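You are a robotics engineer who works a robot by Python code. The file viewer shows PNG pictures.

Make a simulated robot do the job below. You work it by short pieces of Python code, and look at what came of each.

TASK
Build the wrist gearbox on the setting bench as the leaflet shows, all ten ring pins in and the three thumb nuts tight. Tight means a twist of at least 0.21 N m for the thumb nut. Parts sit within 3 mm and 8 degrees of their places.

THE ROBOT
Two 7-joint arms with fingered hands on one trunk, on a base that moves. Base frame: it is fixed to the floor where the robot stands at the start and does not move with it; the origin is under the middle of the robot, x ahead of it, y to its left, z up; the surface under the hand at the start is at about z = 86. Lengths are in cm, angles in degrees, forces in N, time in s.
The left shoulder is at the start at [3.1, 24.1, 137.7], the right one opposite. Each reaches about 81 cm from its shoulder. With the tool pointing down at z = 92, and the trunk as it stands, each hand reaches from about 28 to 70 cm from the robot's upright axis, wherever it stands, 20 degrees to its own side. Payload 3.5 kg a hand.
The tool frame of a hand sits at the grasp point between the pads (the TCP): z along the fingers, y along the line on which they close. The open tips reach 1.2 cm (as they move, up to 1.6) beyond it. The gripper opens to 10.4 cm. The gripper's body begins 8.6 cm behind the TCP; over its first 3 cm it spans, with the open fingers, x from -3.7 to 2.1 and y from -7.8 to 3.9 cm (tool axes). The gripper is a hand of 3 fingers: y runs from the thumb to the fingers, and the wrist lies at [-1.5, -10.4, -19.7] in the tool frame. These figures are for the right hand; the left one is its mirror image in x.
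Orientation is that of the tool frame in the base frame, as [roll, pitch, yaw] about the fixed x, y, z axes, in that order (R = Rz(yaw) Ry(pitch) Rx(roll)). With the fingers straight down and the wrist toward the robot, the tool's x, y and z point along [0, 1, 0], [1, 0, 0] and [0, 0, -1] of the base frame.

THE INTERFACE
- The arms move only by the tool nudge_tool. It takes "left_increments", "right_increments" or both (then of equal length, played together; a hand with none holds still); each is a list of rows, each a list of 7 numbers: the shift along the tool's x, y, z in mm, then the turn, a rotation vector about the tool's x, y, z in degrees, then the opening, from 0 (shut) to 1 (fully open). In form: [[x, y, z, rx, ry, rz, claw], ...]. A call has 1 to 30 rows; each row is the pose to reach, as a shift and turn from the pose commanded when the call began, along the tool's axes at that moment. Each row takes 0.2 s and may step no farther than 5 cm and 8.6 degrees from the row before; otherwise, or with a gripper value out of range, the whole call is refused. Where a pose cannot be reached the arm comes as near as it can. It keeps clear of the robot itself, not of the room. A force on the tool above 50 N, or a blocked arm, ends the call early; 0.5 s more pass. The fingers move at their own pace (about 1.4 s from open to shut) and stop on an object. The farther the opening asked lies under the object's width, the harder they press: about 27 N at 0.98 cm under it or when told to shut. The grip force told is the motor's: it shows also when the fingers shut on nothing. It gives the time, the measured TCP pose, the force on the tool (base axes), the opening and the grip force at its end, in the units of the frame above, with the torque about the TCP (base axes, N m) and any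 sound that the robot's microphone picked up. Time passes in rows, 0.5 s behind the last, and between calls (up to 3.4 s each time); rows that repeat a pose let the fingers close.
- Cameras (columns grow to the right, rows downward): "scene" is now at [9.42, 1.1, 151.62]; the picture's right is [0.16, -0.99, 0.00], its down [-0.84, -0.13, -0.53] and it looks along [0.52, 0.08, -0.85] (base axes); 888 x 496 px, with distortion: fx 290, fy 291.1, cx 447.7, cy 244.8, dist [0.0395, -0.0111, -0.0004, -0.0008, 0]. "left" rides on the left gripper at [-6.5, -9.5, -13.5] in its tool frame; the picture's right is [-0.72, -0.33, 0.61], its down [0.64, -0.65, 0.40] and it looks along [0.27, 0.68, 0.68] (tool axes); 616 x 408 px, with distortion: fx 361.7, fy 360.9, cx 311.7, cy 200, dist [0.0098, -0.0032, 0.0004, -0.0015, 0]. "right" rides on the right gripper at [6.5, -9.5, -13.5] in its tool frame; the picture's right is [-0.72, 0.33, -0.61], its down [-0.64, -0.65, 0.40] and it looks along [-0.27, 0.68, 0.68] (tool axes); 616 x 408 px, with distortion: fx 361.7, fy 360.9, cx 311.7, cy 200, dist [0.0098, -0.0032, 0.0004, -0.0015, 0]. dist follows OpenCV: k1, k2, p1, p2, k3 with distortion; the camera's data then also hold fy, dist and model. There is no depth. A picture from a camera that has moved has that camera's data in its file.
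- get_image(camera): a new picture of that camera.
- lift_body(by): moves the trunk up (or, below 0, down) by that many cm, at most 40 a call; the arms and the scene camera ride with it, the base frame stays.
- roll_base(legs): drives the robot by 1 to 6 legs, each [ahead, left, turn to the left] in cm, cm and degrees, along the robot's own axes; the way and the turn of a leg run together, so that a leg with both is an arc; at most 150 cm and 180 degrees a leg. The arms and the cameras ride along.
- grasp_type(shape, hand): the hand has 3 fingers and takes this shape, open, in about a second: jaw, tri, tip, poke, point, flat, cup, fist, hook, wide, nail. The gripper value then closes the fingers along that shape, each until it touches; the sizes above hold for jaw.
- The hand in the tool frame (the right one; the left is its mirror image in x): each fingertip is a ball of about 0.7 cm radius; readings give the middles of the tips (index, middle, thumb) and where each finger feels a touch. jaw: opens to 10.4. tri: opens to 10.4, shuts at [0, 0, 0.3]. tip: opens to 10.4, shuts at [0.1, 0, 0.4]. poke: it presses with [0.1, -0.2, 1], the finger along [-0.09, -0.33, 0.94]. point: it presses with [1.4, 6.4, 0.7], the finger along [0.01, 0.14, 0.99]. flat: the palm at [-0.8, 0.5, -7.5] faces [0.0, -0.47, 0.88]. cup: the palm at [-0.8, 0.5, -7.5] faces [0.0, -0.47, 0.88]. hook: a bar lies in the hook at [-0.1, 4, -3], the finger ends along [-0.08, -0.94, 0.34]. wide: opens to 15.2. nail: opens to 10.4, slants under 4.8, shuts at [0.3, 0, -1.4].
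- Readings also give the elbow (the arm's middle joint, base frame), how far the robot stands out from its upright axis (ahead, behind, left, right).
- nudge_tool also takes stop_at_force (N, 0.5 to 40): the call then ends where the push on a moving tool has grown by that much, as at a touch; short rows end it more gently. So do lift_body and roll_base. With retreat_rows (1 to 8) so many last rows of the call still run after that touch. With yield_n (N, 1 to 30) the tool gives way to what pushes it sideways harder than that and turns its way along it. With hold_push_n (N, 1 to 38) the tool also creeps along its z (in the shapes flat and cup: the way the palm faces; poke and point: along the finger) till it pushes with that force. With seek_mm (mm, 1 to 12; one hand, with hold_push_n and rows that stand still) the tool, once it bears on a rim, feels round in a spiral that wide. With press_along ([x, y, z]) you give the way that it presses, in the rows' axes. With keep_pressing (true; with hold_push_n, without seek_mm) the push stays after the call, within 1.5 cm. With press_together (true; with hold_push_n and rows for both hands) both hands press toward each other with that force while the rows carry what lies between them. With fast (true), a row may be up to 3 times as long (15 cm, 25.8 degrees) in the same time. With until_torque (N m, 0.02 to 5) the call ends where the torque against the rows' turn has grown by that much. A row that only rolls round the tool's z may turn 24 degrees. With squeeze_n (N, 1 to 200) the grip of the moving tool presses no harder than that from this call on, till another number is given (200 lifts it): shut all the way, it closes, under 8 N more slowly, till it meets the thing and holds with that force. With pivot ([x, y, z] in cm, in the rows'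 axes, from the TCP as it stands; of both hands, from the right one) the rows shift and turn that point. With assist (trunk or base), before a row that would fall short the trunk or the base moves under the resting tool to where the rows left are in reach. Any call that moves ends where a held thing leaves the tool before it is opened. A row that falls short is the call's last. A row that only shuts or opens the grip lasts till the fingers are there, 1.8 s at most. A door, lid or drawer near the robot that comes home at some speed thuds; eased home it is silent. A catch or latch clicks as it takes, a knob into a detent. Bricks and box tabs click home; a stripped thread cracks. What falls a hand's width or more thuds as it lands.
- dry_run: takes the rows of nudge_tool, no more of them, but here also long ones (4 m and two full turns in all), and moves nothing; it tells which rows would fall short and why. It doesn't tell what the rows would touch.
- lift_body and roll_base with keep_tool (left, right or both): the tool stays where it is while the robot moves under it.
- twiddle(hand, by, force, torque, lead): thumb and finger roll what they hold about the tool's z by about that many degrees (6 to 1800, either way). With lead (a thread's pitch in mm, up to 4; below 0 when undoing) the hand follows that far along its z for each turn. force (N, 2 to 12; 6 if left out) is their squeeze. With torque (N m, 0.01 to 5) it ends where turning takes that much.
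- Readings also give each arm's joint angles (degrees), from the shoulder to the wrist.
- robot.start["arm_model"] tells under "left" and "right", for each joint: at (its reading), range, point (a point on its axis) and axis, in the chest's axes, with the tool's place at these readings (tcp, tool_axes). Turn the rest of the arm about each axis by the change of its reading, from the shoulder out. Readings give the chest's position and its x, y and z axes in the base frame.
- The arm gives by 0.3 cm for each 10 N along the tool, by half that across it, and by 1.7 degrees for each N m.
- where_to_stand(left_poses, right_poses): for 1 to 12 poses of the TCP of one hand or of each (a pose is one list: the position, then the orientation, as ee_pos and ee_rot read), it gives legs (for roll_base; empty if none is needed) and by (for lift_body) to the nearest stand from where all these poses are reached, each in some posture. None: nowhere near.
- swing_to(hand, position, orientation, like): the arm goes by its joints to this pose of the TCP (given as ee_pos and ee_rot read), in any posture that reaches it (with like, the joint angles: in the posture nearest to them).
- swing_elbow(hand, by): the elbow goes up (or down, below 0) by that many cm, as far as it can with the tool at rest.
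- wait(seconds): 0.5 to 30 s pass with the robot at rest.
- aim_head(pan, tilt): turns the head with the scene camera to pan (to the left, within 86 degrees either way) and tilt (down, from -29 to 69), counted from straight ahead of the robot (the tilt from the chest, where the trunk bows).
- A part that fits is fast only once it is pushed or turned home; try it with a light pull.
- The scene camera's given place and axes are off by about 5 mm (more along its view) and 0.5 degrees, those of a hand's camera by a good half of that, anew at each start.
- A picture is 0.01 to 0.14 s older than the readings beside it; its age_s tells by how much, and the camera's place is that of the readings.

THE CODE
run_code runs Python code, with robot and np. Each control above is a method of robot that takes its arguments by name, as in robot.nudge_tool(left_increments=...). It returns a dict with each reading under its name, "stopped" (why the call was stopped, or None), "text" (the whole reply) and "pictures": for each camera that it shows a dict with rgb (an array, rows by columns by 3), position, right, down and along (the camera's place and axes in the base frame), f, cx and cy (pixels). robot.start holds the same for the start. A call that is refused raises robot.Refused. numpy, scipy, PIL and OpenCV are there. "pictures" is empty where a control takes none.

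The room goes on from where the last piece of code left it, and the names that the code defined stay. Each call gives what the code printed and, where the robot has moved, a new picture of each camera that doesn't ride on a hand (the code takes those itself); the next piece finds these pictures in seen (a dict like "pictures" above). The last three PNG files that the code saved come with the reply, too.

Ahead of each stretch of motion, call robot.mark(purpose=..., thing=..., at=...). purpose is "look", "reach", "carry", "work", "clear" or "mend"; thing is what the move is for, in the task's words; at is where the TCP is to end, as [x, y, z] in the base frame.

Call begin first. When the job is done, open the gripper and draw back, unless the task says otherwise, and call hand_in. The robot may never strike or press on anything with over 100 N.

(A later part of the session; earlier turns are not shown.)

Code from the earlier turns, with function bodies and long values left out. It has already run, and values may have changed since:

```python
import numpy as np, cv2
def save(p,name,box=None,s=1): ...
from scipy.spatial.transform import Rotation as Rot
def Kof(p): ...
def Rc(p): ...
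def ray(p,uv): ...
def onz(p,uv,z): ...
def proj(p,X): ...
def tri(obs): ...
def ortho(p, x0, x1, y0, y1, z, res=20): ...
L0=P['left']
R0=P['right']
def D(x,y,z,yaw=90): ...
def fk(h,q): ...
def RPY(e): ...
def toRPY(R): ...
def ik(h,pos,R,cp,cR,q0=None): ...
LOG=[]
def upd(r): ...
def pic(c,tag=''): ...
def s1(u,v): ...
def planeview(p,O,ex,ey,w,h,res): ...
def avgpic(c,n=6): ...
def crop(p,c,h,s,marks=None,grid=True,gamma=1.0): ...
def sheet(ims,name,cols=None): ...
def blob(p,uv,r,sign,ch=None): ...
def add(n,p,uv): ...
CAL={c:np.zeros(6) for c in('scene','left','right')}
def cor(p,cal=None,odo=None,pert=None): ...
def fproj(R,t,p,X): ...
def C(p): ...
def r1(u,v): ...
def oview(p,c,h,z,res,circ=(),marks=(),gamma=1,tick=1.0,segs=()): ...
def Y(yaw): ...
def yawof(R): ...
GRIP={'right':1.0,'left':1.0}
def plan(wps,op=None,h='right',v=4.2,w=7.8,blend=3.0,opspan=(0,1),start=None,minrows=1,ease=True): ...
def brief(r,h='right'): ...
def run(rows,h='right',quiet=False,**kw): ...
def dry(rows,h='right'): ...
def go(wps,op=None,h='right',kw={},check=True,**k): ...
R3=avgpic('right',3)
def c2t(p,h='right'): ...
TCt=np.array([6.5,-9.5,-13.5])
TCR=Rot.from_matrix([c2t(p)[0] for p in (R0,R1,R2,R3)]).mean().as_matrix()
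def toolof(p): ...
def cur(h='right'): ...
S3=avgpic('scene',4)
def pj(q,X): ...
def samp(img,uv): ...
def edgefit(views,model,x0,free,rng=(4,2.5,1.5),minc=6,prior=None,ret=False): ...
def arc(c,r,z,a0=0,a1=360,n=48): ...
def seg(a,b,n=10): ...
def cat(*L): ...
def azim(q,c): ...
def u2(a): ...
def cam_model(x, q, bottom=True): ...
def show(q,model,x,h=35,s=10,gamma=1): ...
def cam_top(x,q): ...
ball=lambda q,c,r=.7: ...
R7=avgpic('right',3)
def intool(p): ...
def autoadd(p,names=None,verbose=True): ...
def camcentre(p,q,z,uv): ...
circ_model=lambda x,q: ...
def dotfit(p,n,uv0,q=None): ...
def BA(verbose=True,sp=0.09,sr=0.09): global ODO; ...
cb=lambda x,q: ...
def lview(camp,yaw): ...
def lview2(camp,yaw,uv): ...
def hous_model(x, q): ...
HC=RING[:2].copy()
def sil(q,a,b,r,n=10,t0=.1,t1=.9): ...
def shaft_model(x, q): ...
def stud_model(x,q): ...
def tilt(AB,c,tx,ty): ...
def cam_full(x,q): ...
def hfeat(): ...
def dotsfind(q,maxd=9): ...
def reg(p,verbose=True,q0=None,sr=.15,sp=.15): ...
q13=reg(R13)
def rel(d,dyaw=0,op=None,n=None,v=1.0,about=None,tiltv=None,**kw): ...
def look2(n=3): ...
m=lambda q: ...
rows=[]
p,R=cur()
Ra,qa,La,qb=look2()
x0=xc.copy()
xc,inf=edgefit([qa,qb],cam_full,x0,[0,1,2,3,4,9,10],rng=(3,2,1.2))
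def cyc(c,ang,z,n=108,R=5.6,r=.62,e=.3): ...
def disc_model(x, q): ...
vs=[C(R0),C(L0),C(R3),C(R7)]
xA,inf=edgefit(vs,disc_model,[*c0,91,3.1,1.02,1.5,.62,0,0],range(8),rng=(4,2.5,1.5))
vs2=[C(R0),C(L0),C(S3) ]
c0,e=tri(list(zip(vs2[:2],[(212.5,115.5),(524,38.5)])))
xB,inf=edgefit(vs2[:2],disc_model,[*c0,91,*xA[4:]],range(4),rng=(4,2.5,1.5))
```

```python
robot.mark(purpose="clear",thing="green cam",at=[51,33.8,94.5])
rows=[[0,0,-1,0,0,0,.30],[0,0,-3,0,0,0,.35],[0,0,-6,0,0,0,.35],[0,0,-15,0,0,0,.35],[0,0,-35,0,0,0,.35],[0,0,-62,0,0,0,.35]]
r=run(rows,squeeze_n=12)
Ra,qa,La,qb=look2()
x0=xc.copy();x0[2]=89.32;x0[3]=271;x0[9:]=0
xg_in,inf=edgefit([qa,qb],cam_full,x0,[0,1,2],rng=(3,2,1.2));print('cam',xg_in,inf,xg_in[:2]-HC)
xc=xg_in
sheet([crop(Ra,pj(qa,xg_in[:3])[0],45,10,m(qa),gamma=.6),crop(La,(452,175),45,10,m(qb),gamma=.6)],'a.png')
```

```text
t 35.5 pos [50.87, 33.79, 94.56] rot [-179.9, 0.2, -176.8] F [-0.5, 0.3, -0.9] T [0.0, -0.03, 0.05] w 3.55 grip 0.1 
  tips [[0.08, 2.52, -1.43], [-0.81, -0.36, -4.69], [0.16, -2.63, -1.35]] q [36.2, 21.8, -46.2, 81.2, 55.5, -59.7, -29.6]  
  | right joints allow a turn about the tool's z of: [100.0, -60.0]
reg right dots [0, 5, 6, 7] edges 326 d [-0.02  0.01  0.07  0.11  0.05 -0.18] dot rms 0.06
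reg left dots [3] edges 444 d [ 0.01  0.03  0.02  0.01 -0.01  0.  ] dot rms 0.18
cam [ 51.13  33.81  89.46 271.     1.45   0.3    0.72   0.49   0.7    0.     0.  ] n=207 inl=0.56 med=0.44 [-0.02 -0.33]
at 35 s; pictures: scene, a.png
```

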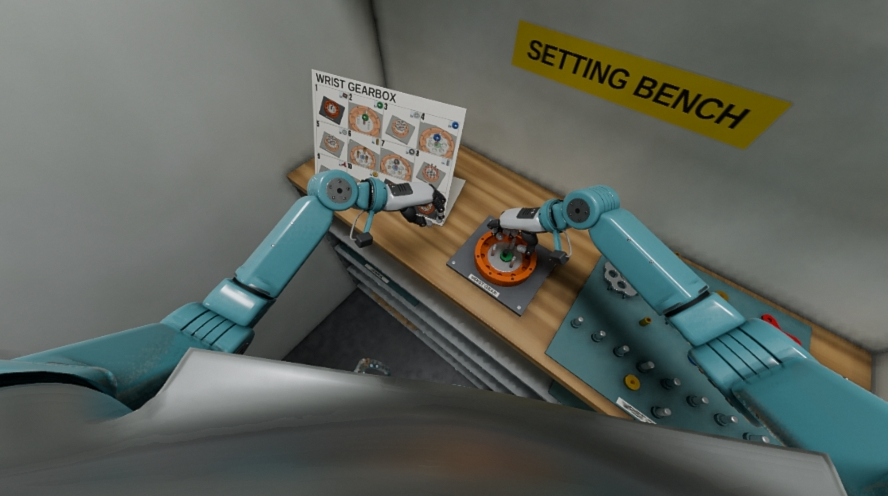

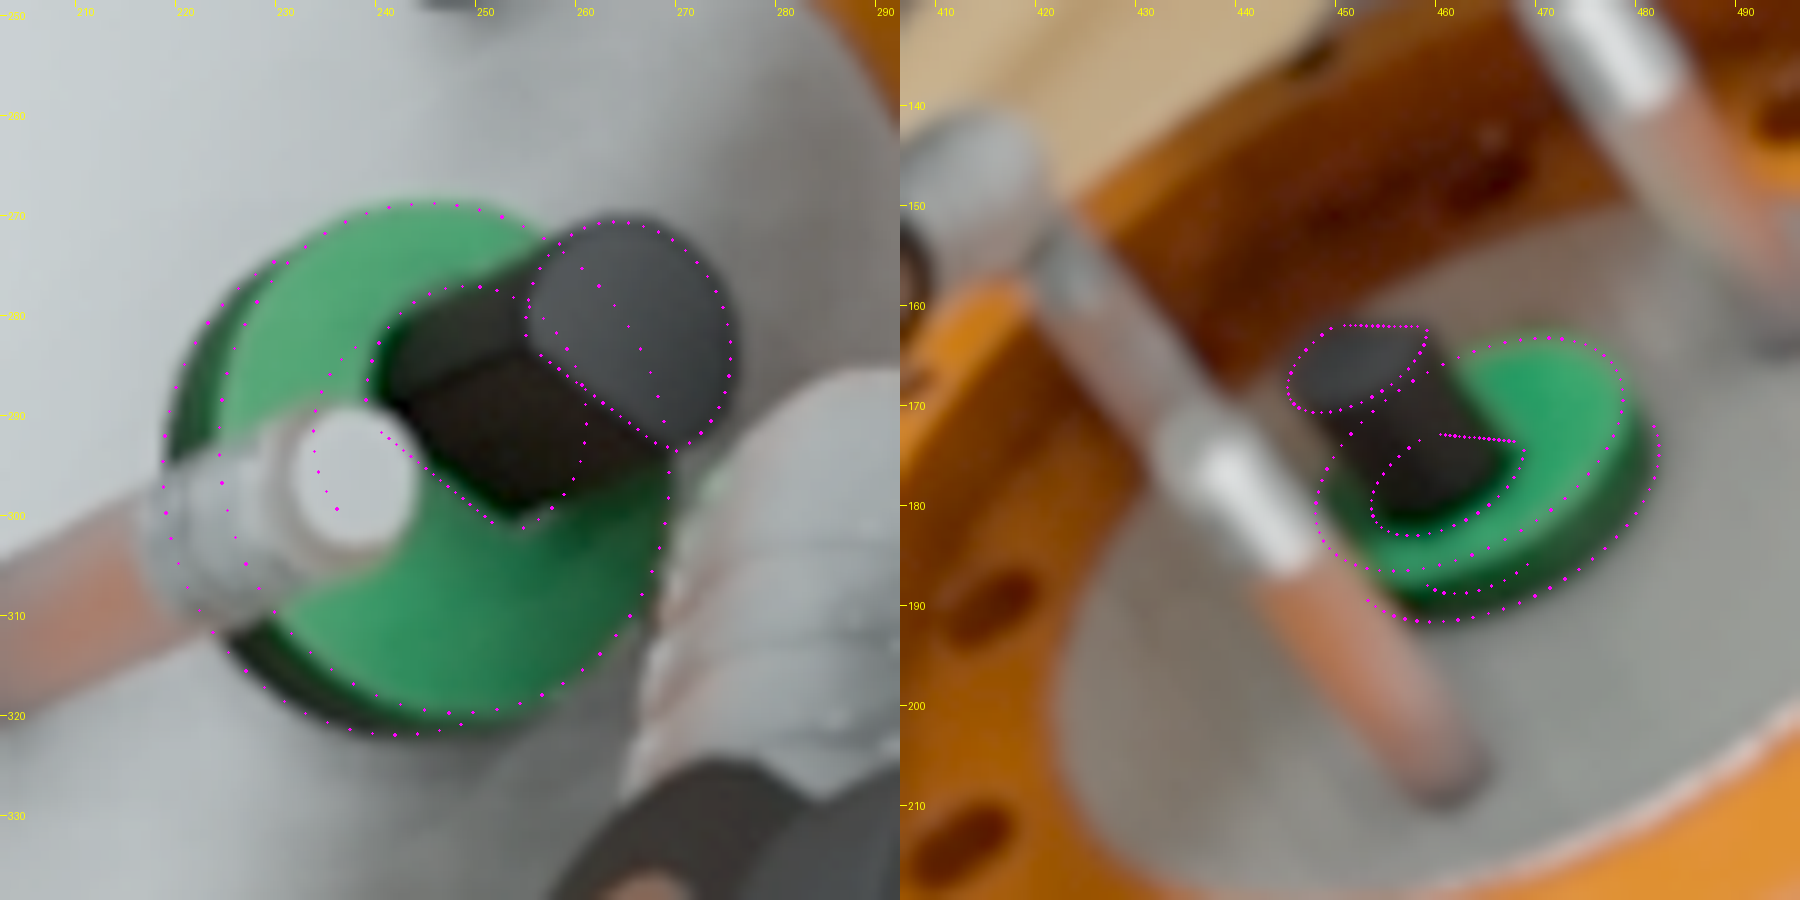

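```python
robot.mark(purpose="reach",thing="first cycloid disc",at=[66.7,8.2,88.3])
r=go([((54,29,96.5),170),((65,11,95),90),((66.73,8.22,91.6),84.7)],op=.692,opspan=(.25,.7))
Ra=avgpic('right',3);qa=cor(Ra);print(toolof(Ra)[0])
x0=xA.copy();x0[4:8]=[3.1,.98,1.49,.65]
best=None
for dz in (-.4,-.2,0):
    x1=x0.copy();x1[2]+=dz;x1,inf=edgefit([qa],disc_model,x1,[0,1,2,3],rng=(6,4,2.5,1.5));print(x1,inf)
save(Ra,'r.png',None,2);sheet([show(qa,disc_model,x1,110,4)],'a.png')
```

```text
t 38.9 pos [66.93, 8.36, 91.56] rot [-179.8, 0.0, 84.9] F [0.2, 0.1, 0.2] T [-0.01, 0.0, 0.0] w 7.16 grip 0.0 
  tips [[0.04, 4.35, 0.37], [-0.81, -0.36, -4.69], [0.01, -4.43, 0.25]] q [14.2, 27.6, -14.3, 88.1, 1.5, -69.5, 51.7]  
  | right joints allow a turn about the tool's z of: [90.0, -120.0]
[66.72  8.3  91.57]
[65.63  8.37 87.6  91.01  3.1   0.98  1.49  0.65  0.    0.  ] n=111 inl=0.56 med=0.31
[65.63  8.37 87.59 91.02  3.1   0.98  1.49  0.65  0.    0.  ] n=110 inl=0.57 med=0.33
[65.65  8.34 88.22 90.98  3.1   0.98  1.49  0.65  0.    0.  ] n=172 inl=0.49 med=0.60
at 39 s; pictures: scene, r.png, a.png
```

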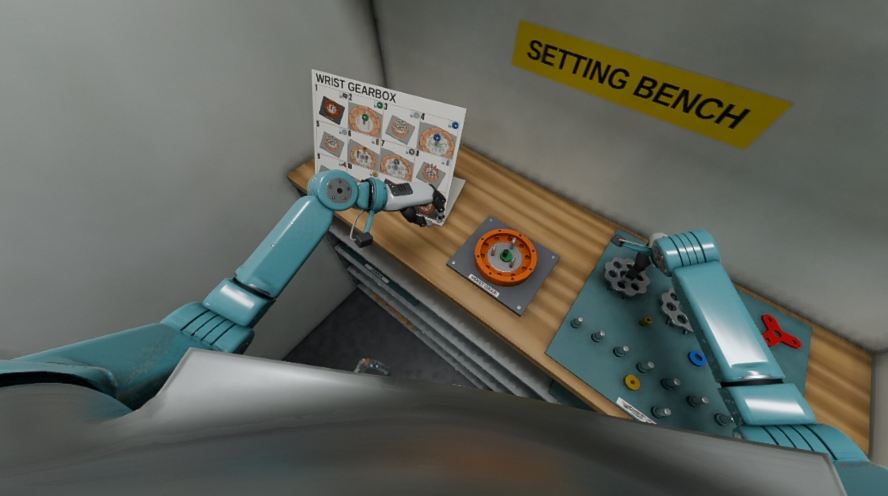

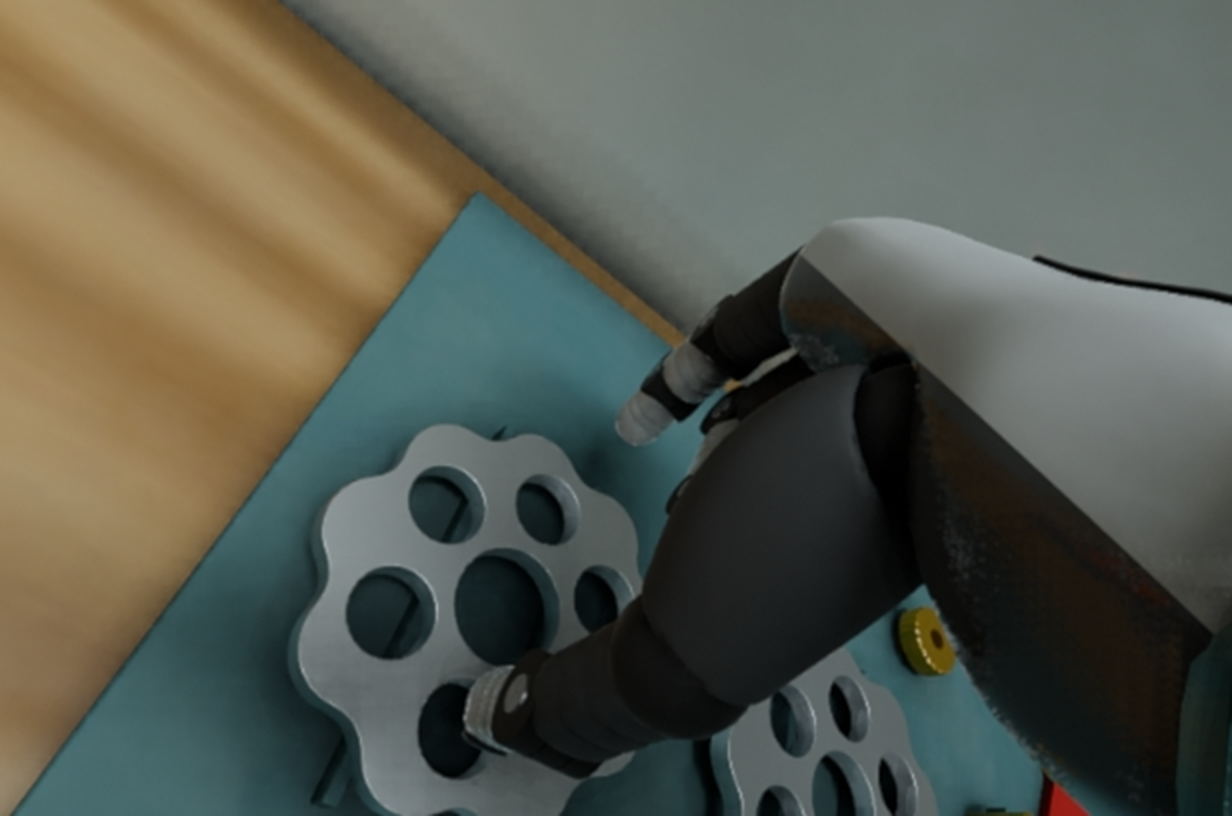

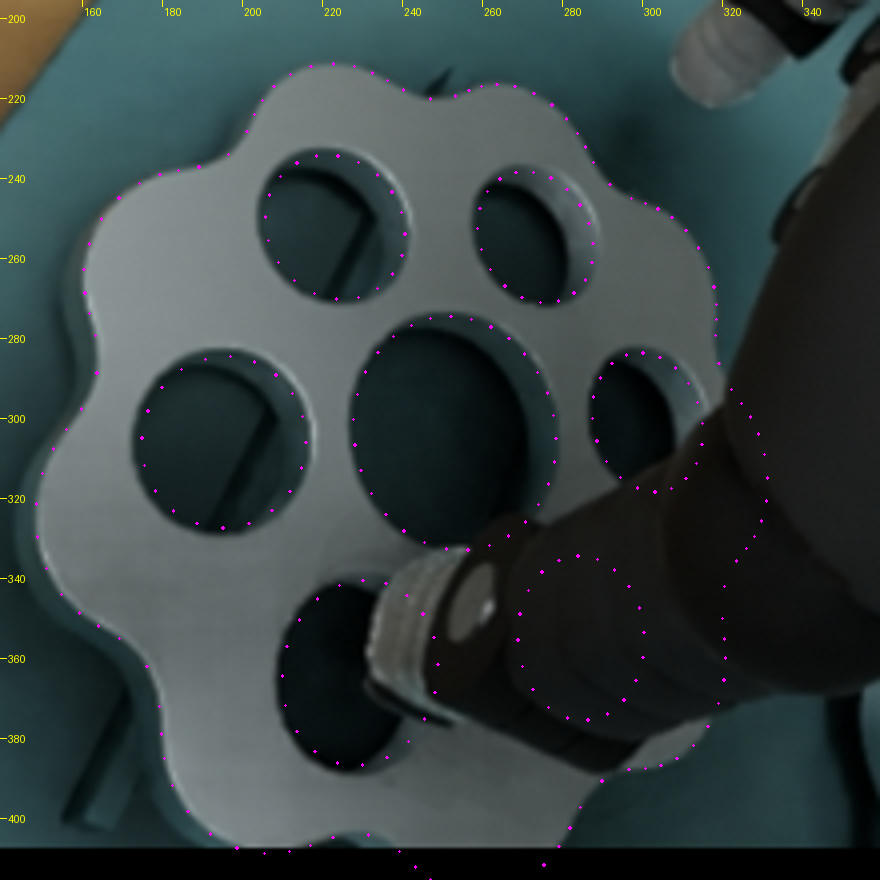

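```python
xA1,inf=edgefit([qa],disc_model,[*x1[:4],3.1,1.06,1.54,.65,0,0],[0,1,2,3,5,6,7],rng=(3,2,1.2));print(xA1,inf)
xA2,inf=edgefit([qa],disc_model,xA1,[0,1,2,3,5,6,7,8,9],rng=(2,1.2));print(xA2,inf)
def w2t(q,X):
    """world point, seen with camera pose q, into the tool frame (right hand)"""
    Xc=(np.array(X,float)-q['position'])@Rc(q);c=CAL['right'];return Xc@(TCR@Rot.from_rotvec(np.radians(c[:3])).as_matrix()).T+TCt+TCR@c[3:]
print('cam top in tool, vision',w2t(q13,[51.2,34.06,94.1]),'touch (0.14,-0.07,-1.33)')
print('disc in tool',w2t(qa,xA1[:3]),'hole',w2t(qa,[*(xA1[:2]+3.1*u2(xA1[3]+90)),xA1[2]]),'valley',w2t(qa,[*(xA1[:2]+4.65*u2(xA1[3]-100)),xA1[2]]))
```

```text
[65.62  8.37 88.28 91.09  3.1   1.05  1.54  0.67  0.    0.  ] n=206 inl=0.90 med=0.18
[65.62  8.37 88.3  91.06  3.1   1.05  1.54  0.67 -0.04  0.18] n=204 inl=0.93 med=0.16
cam top in tool, vision [ 0.04  0.05 -1.08] touch (0.14,-0.07,-1.33)
disc in tool [-0.03 -1.08  3.29] hole [-0.37 -4.16  3.3 ] valley [-0.34  3.56  3.27]
at 39 s; pictures: none, as the robot has not moved
```

```python
OFF=np.array([.10,-.12,-.25])
def tl(rowsxyz,op=None,**kw):
    g=GRIP['right'] if op is None else op
    return run([[float(v*10) for v in r_[:3]]+[0,0,float(r_[3]) if len(r_)>3 else 0,g] for r_ in rowsxyz],**kw)
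r=tl([(-.2,.05,.45),(-.32,.08,.95),(-.32,.08,1.45),(-.32,.08,1.9),(-.32,.08,2.3),(-.32,.08,2.7),(-.32,.08,3.0)],stop_at_force=4)
Ra=avgpic('right',3);qa=cor(Ra);print(toolof(Ra)[0])
x1,inf=edgefit([qa],disc_model,xA1,[0,1,2,3],rng=(6,4,2.5,1.5));print(x1,inf)
print('disc in tool',w2t(qa,x1[:3])+OFF,'hole',w2t(qa,[*(x1[:2]+3.1*u2(x1[3]+90)),x1[2]])+OFF,'valley',w2t(qa,[*(x1[:2]+4.65*u2(x1[3]-100)),x1[2]])+OFF)
sheet([show(qa,disc_model,x1,120,5,gamma=.7)],'a.png')
```

```text
t 40.8 pos [66.83, 7.97, 88.39] rot [-179.9, 0.1, 85.0] F [0.6, -0.3, 0.0] T [0.0, -0.02, 0.04] w 7.16 grip 0.2 
  tips [[0.04, 4.35, 0.37], [-0.81, -0.36, -4.69], [0.01, -4.43, 0.25]] q [13.9, 27.1, -15.9, 82.5, 0.3, -63.8, 53.4]  
  | right joints allow a turn about the tool's z of: [80.0, -100.0]
[66.74  7.79 88.53]
[65.65  8.27 88.31 91.06  3.1   1.05  1.54  0.67  0.    0.  ] n=187 inl=0.80 med=0.25
disc in tool [ 0.49 -1.25 -0.02] hole [ 0.16 -4.33 -0.  ] valley [ 0.17  3.39 -0.04]
at 41 s; pictures: scene, a.png
```

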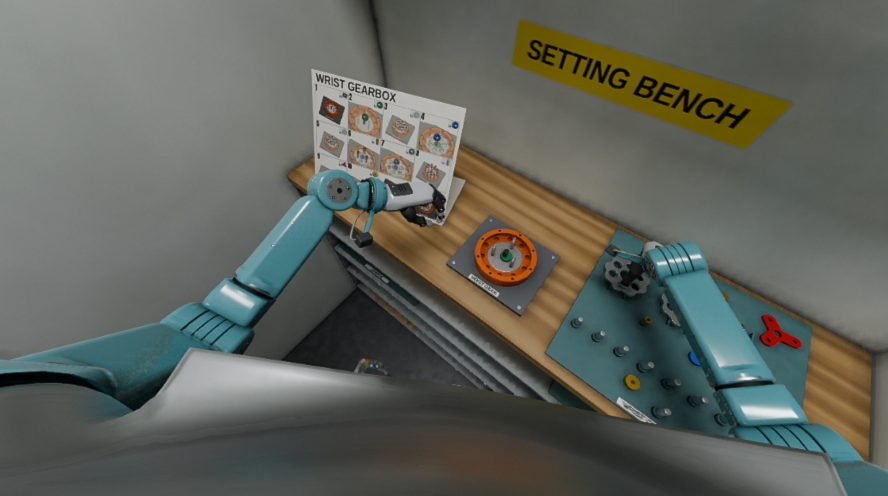

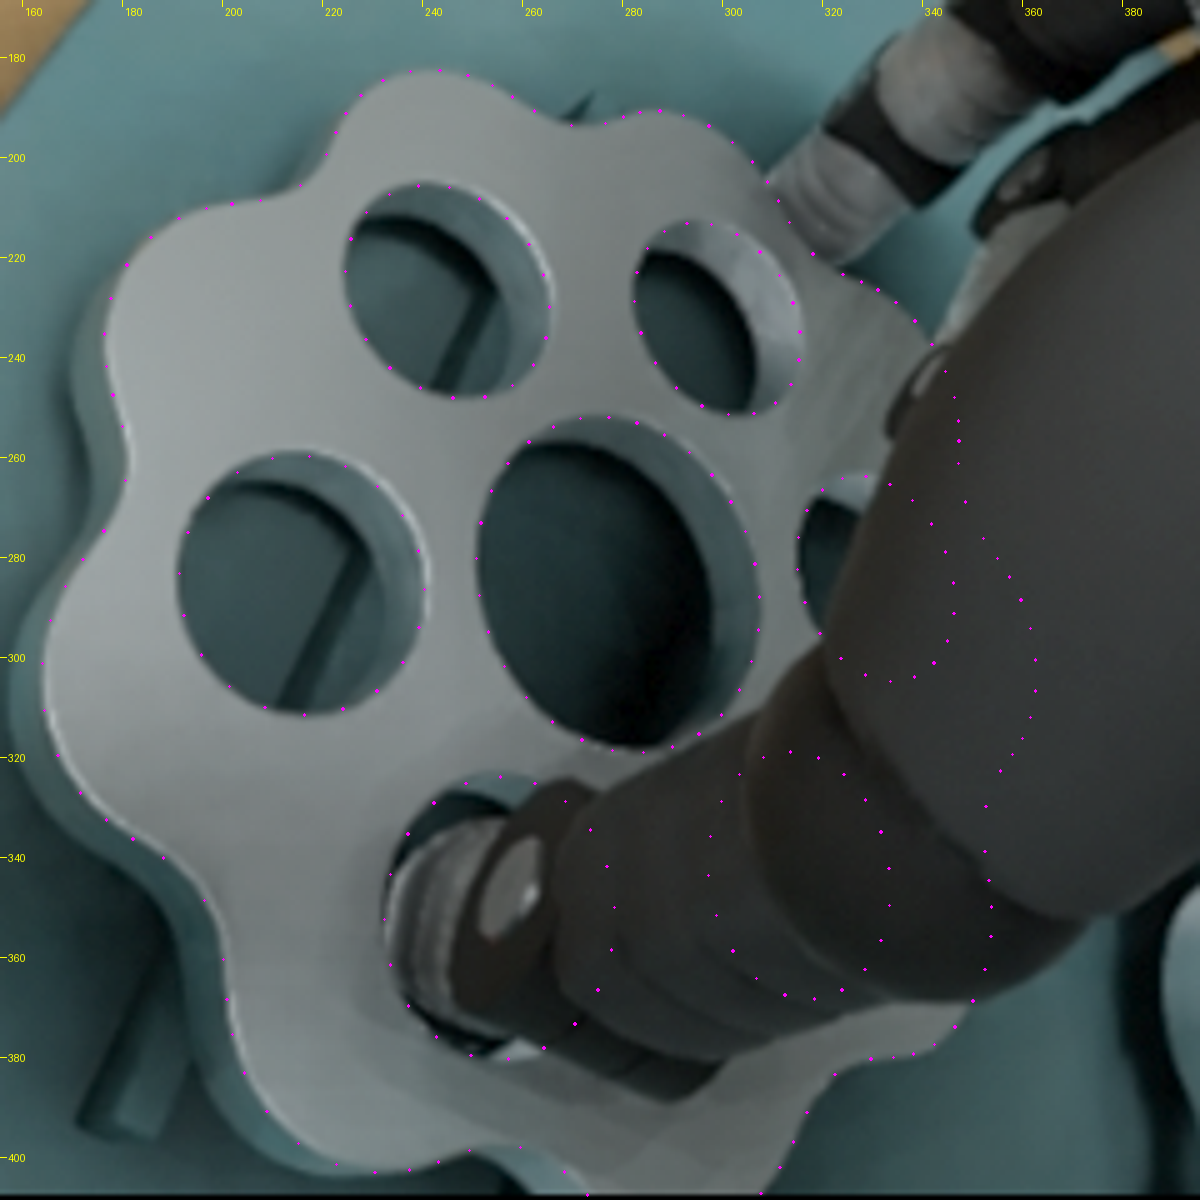

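```python
r=run([[0,0,0,0,0,0,.55]]*2,squeeze_n=14)
robot.mark(purpose="carry",thing="first cycloid disc",at=[50.7,35.0,90])
r=tl([(0,0,-.4),(0,0,-1.2),(0,0,-2.2)])
Ra=avgpic('right',2);qa=cor(Ra);print(toolof(Ra)[0])
x0=x1.copy();x0[2]+=2.2
x2,inf=edgefit([qa],disc_model,x0,[0,1,2,3,8,9],rng=(6,4,2.5,1.5));print(x2,inf)
print('disc in tool',w2t(qa,x2[:3])+OFF)
sheet([show(qa,disc_model,x2,120,4,gamma=.7)],'a.png')
```

```text
t 42.1 pos [66.73, 8.09, 88.59] rot [-179.8, 0.0, 85.0] F [0.1, -0.2, 2.8] T [0.0, 0.02, -0.06] w 5.97 grip 5.0 
  tips [[0.06, 3.41, -0.73], [-0.76, -0.44, -5.09], [0.01, -3.59, -0.37]] q [14.0, 27.2, -15.8, 82.6, 0.5, -63.9, 53.3]  
  | right_mean force: [-0.07, -0.21, 1.3]
  | right_touch: [[0.26, 3.32, 0.18], -, [-0.03, -3.28, 0.23]]
  | right joints allow a turn about the tool's z of: [80.0, -100.0]
t 43.1 pos [66.74, 7.96, 88.87] rot [-179.9, 0.1, 85.0] F [0.5, -0.2, 0.5] T [-0.04, 0.0, 0.02] w 5.69 grip 0.2 
  tips [[-0.07, 3.64, -0.75], [-0.74, -0.41, -4.8], [-0.02, -3.74, -0.83]] q [13.8, 27.1, -15.6, 83.2, 0.4, -64.4, 53.2] STOP stopped in row 3 (right hand): the held thing left the tool; the commanded pose is now the measured one
  | right joints allow a turn about the tool's z of: [90.0, -110.0]
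  | stopped in row 3 (right hand): the held thing left the tool; the commanded pose is now the measured one
[66.76  7.99 88.85]
[65.72  8.11 90.31 89.55  3.1   1.05  1.54  0.67 -0.09  1.03] n=51 inl=0.45 med=0.68
disc in tool [ 0.13 -1.17 -1.7 ]
at 43 s; pictures: scene, a.png
```

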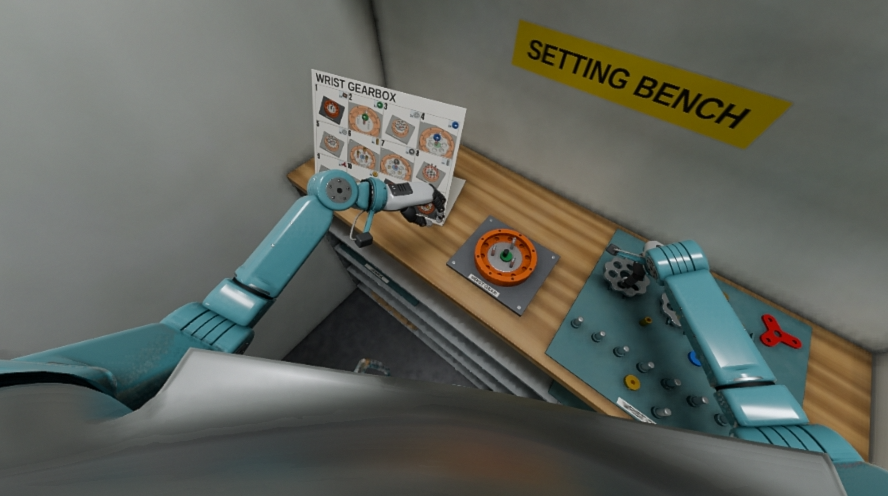

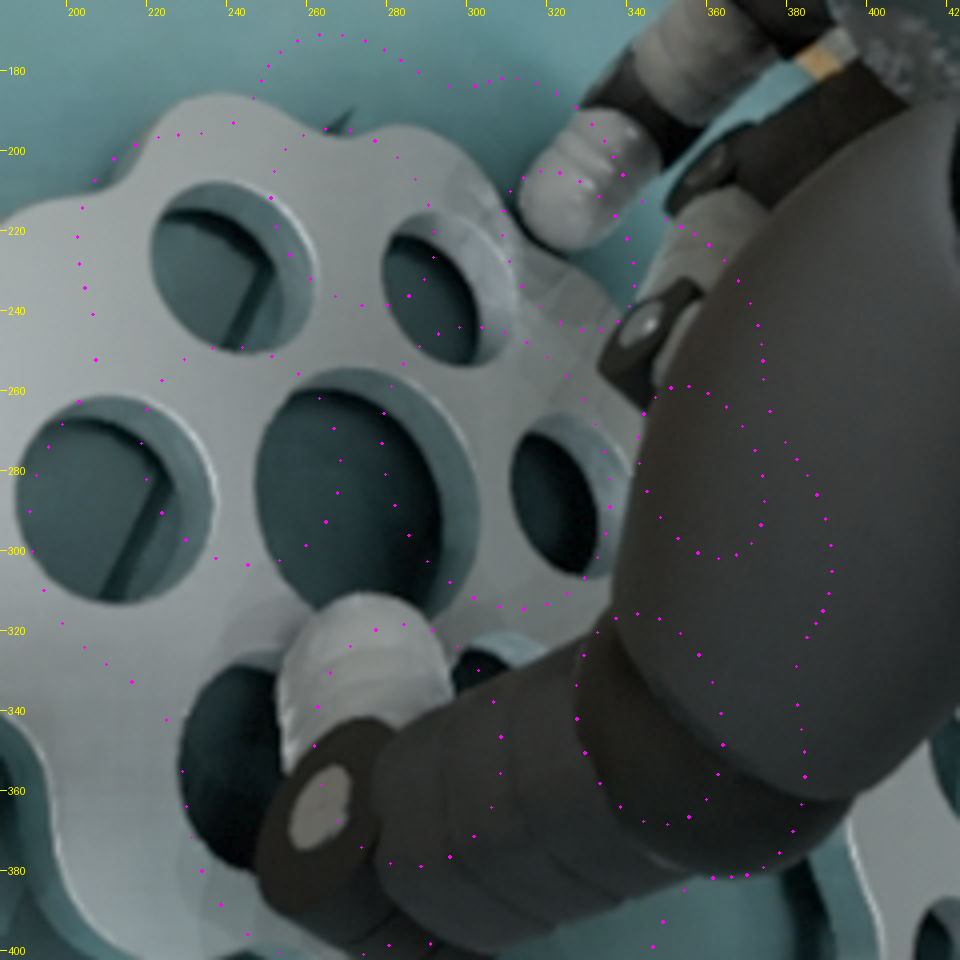

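```python
robot.mark(purpose="mend",thing="first cycloid disc",at=[66.75,7.95,88.5])
r=tl([(0,0,-.8),(0,0,-1.5)],op=.66,quiet=True)
r=upd(robot.grasp_type(shape="tip",hand="right"));GRIP['right']=1.0;brief(r)
Ra=avgpic('right',1);qa=cor(Ra);print(toolof(Ra)[0])
x1,inf=edgefit([qa],disc_model,xA1,[0,1,2,3],rng=(6,4,2.5,1.5));print(x1,inf)
print('disc in tool',w2t(qa,x1[:3])+OFF,'hole',w2t(qa,[*(x1[:2]+3.1*u2(x1[3]+90)),x1[2]])+OFF,'valley',w2t(qa,[*(x1[:2]+4.65*u2(x1[3]-100)),x1[2]])+OFF)
```

```text
t 44.8 pos [66.8, 8.08, 90.34] rot [-179.9, 0.0, 85.0] F [-0.7, 0.5, 0.1] T [0.01, -0.03, 0.02] w 9.65 grip 0.0 
  tips [[0.07, 5.8, 0.26], [-0.74, -0.41, -4.8], [-0.03, -6.01, 0.12]] q [13.8, 27.8, -15.0, 86.3, 1.3, -67.2, 52.6]  
[66.7   8.17 90.45]
[65.58  8.6  88.37 90.81  3.1   1.05  1.54  0.67  0.    0.  ] n=192 inl=0.83 med=0.23
disc in tool [ 0.44 -1.26  1.84] hole [ 0.13 -4.35  1.85] valley [0.09 3.37 1.81]
at 45 s; pictures: scene
```

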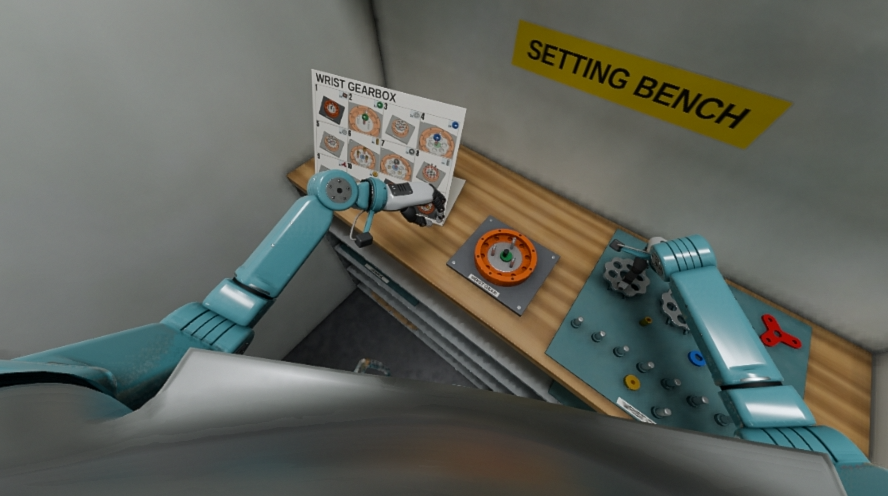

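```python
r=tl([(.02,0,.1),(.03,0,.2),(.03,0,.3),(.03,0,.4)],op=.692)
r=tl([(0,0,.4),(0,0,.8),(0,0,1.15),(0,0,1.45)],stop_at_force=4)
if not r['stopped']:
    r=run([[0,0,0,0,0,0,.53]]*2,squeeze_n=14)
Ra=avgpic('right',2);qa=cor(Ra);print(toolof(Ra)[0])
x1,inf=edgefit([qa],disc_model,xA1,[0,1,2,3],rng=(6,4,2.5,1.5));print(x1,inf)
print('disc in tool',w2t(qa,x1[:3])+OFF)
sheet([show(qa,disc_model,x1,120,4,gamma=.7)],'a.png')
```

```text
t 48.1 pos [66.73, 8.12, 89.91] rot [-179.9, 0.0, 85.0] F [0.0, -0.1, 0.1] T [0.0, 0.0, 0.02] w 6.96 grip 0.1 
  tips [[0.0, 4.03, 0.32], [-0.74, -0.41, -4.8], [-0.04, -4.16, 0.28]] q [13.7, 27.6, -15.1, 85.6, 1.1, -66.5, 52.7]  
  | right joints allow a turn about the tool's z of: [90.0, -110.0]
t 49.3 pos [66.68, 8.09, 88.53] rot [-179.9, 0.1, 85.0] F [0.2, 0.5, -0.7] T [0.01, -0.02, 0.03] w 7.3 grip 0.1 
  tips [[-0.02, 4.35, 0.35], [-0.74, -0.41, -4.8], [0.05, -4.33, 0.25]] q [13.8, 26.7, -15.5, 82.7, 0.1, -63.9, 53.2]  
  | right joints allow a turn about the tool's z of: [80.0, -100.0]
t 50.8 pos [66.71, 8.06, 88.54] rot [-179.9, 0.0, 85.0] F [-0.6, 1.0, 0.2] T [0.0, -0.01, -0.01] w 6.14 grip 13.3 
  tips [[0.07, 3.74, 0.44], [-0.82, -0.46, -5.39], [0.0, -3.78, 0.3]] q [13.8, 26.8, -15.5, 82.7, 0.1, -63.8, 53.2]  
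  | right_mean force: [-0.09, -0.22, 0.08]
  | right_touch: [[-0.03, 3.3, 0.33], -, [-0.05, -3.36, 0.29]]
  | right joints allow a turn about the tool's z of: [80.0, -100.0]
[66.8   8.06 88.54]
[65.66  8.53 88.29 91.01  3.1   1.05  1.54  0.67  0.    0.  ] n=179 inl=0.85 med=0.22
disc in tool [ 0.48 -1.3   0.  ]
at 51 s; pictures: scene, a.png
```

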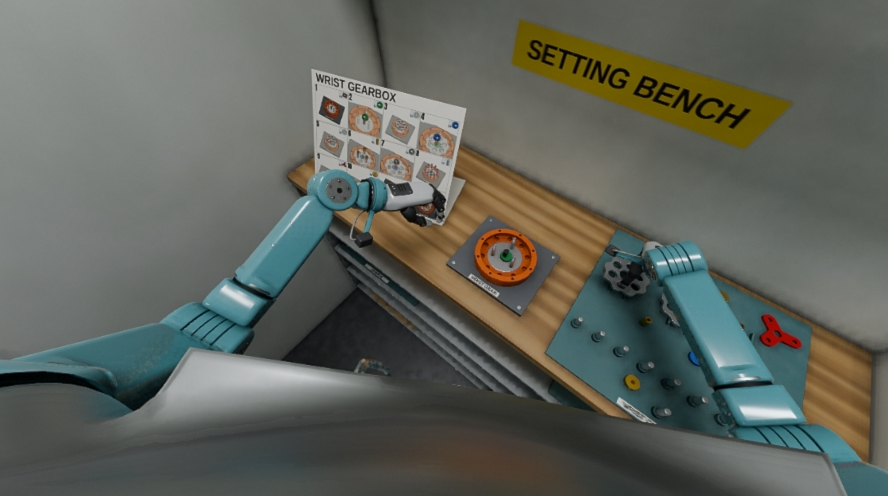

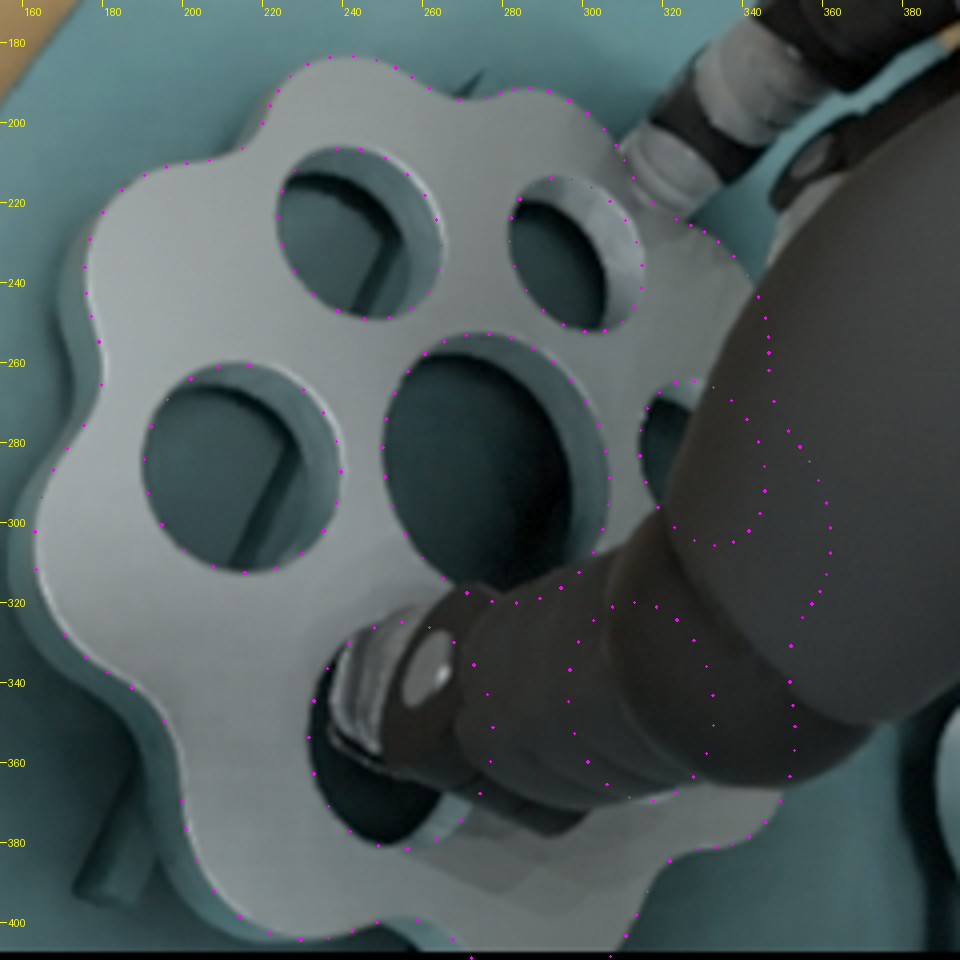

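```python
robot.mark(purpose="carry",thing="first cycloid disc",at=[51.1,35.1,90])
r=tl([(0,0,-.4),(0,0,-1.2),(0,0,-2.4)])
Ra=avgpic('right',1);qa=cor(Ra);print(toolof(Ra)[0])
x0=x1.copy();x0[:3]+=qa['position']-cor(LOG[-2])['position']
x2,inf=edgefit([qa],disc_model,x0,[0,1,2,3,8,9],rng=(6,4,2.5,1.5));print(x2,inf)
print('disc in tool',w2t(qa,x2[:3])+OFF)
sheet([show(qa,disc_model,x2,120,4,gamma=.7)],'a.png')
```

```text
t 51.9 pos [66.88, 8.01, 90.96] rot [-179.9, 0.0, 85.0] F [0.2, -0.4, -2.2] T [-0.03, -0.02, 0.02] w 6.14 grip 14.0 
  tips [[0.07, 3.74, 0.44], [-0.82, -0.25, -5.71], [0.0, -3.78, 0.3]] q [13.7, 28.0, -14.5, 87.3, 1.5, -68.2, 52.1]  
  | right_touch: [[0.0, 3.35, 0.39], -, [0.12, -3.31, 0.29]]
  | right joints allow a turn about the tool's z of: [90.0, -110.0]
[66.83  8.05 90.91]
[65.69  8.57 90.59 90.7   3.1   1.05  1.54  0.67 -5.2   0.38] n=176 inl=0.76 med=0.26
disc in tool [ 0.51 -1.3   0.07]
at 52 s; pictures: scene, a.png
```

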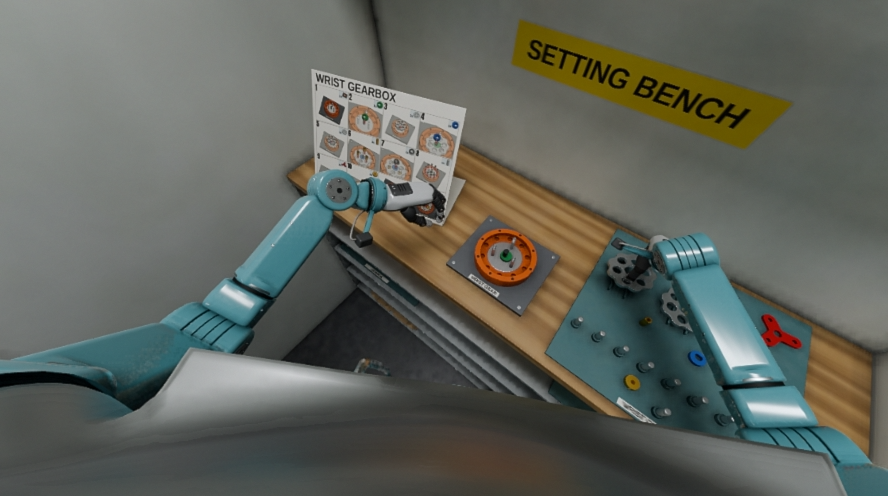

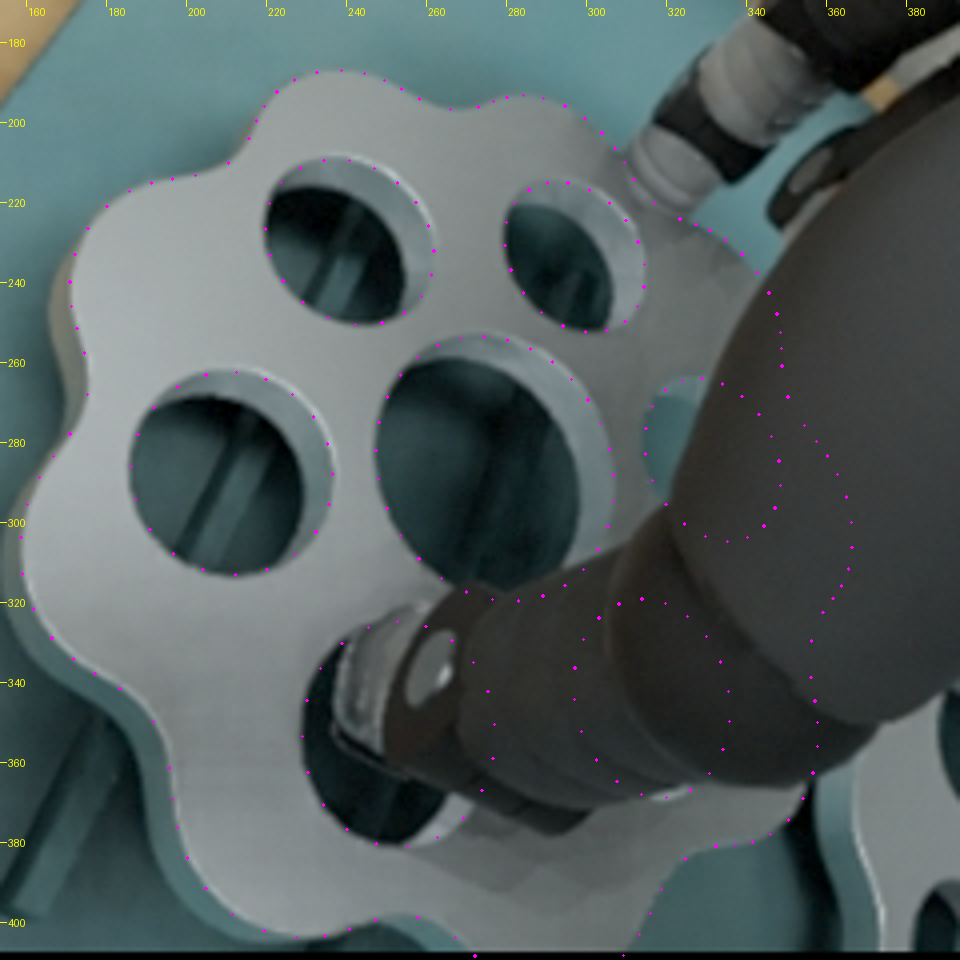

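```python
Ra=avgpic('right',1);qa=cor(Ra);print(toolof(Ra)[0])
x3,inf=edgefit([qa],disc_model,x2,[0,1,2,3,8,9],rng=(8,6,4,2.5,1.5));print(x3,inf)
sheet([show(qa,disc_model,x3,120,3,gamma=.7)],'a.png')
```

```text
[66.83  8.05 90.91]
[65.69  8.57 90.6  90.7   3.1   1.05  1.54  0.67 -5.14  0.42] n=177 inl=0.77 med=0.27
at 52 s; pictures: a.png
```

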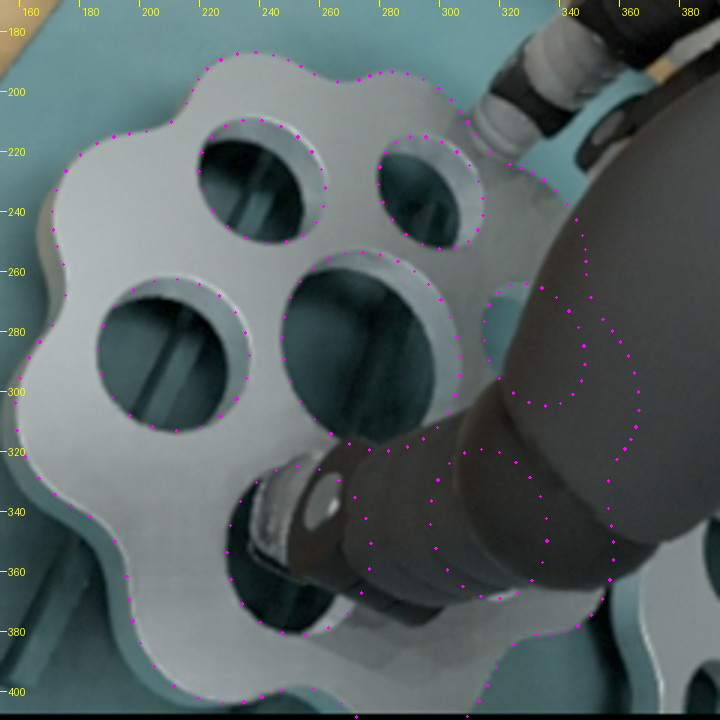

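```python
p,R=cur();dv=w2t(qa,x3[:3])
A=RPY([0,0,120.35])@Rot.from_rotvec(np.radians([-x3[8],-x3[9],0])).as_matrix()
Rt=A@R;tg_=np.array([51.13,33.82,94.9])-Rt@dv;print(tg_,toRPY(Rt))
r=go([((65.5,10.5,96),92),((tg_[0]+1,tg_[1]-2.5,97.5),RPY([0,0,-8])@Rt),(tg_,Rt)],op=.5,v=3.6,w=7,kw=dict(squeeze_n=20))
Ra,qa,La,qb=look2(1)
x0=x3.copy();x0[:3]=[51.13,33.82,94.9];x0[3]=91;x0[8:]=0
FREE=[0,1,2,3,8,9]
x4,inf=edgefit([qa],disc_model,x0,FREE,rng=(8,6,4,2.5,1.5));print(x4,inf)
x4,inf=edgefit([qa,qb],disc_model,x4,FREE,rng=(2.5,1.5));print(x4,inf)
sheet([show(qa,disc_model,x4,130,3,gamma=.7),show(qb,disc_model,x4,78,5,gamma=.7)],'a.png');save(Ra,'r.png',None,2)
```

```text
[51.02 35.08 95.17] [-179.8    -5.3  -154.69]
t 56.1 pos [51.01, 35.27, 95.14] rot [179.9, -5.5, -154.7] F [0.0, 0.1, -3.9] T [0.0, -0.01, 0.01] w 5.9 grip 18.6 
  tips [[-0.08, 3.72, 0.42], [-0.82, -0.25, -5.71], [0.0, -3.78, 0.3]] q [46.7, 13.1, -45.3, 58.0, 73.0, -72.6, -61.2]  
  | right_touch: [[0.01, 3.3, 0.45], -, [-0.07, -3.25, 0.3]]
  | right joints allow a turn about the tool's z of: [150.0, -20.0]
reg right dots [6] edges 216 d [-0.06 -0.02  0.05  0.1   0.01 -0.11] dot rms 0.03
reg left dots [] edges 388 d [-0.01 -0.    0.04  0.    0.01 -0.01] dot rms -1.00
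[51.22 33.97 94.63 90.75  3.1   1.05  1.54  0.67  2.43 -4.75] n=187 inl=0.76 med=0.23
[51.22 33.98 94.6  90.74  3.1   1.05  1.54  0.67  2.52 -4.71] n=418 inl=0.59 med=0.38
at 56 s; pictures: scene, a.png, r.png
```

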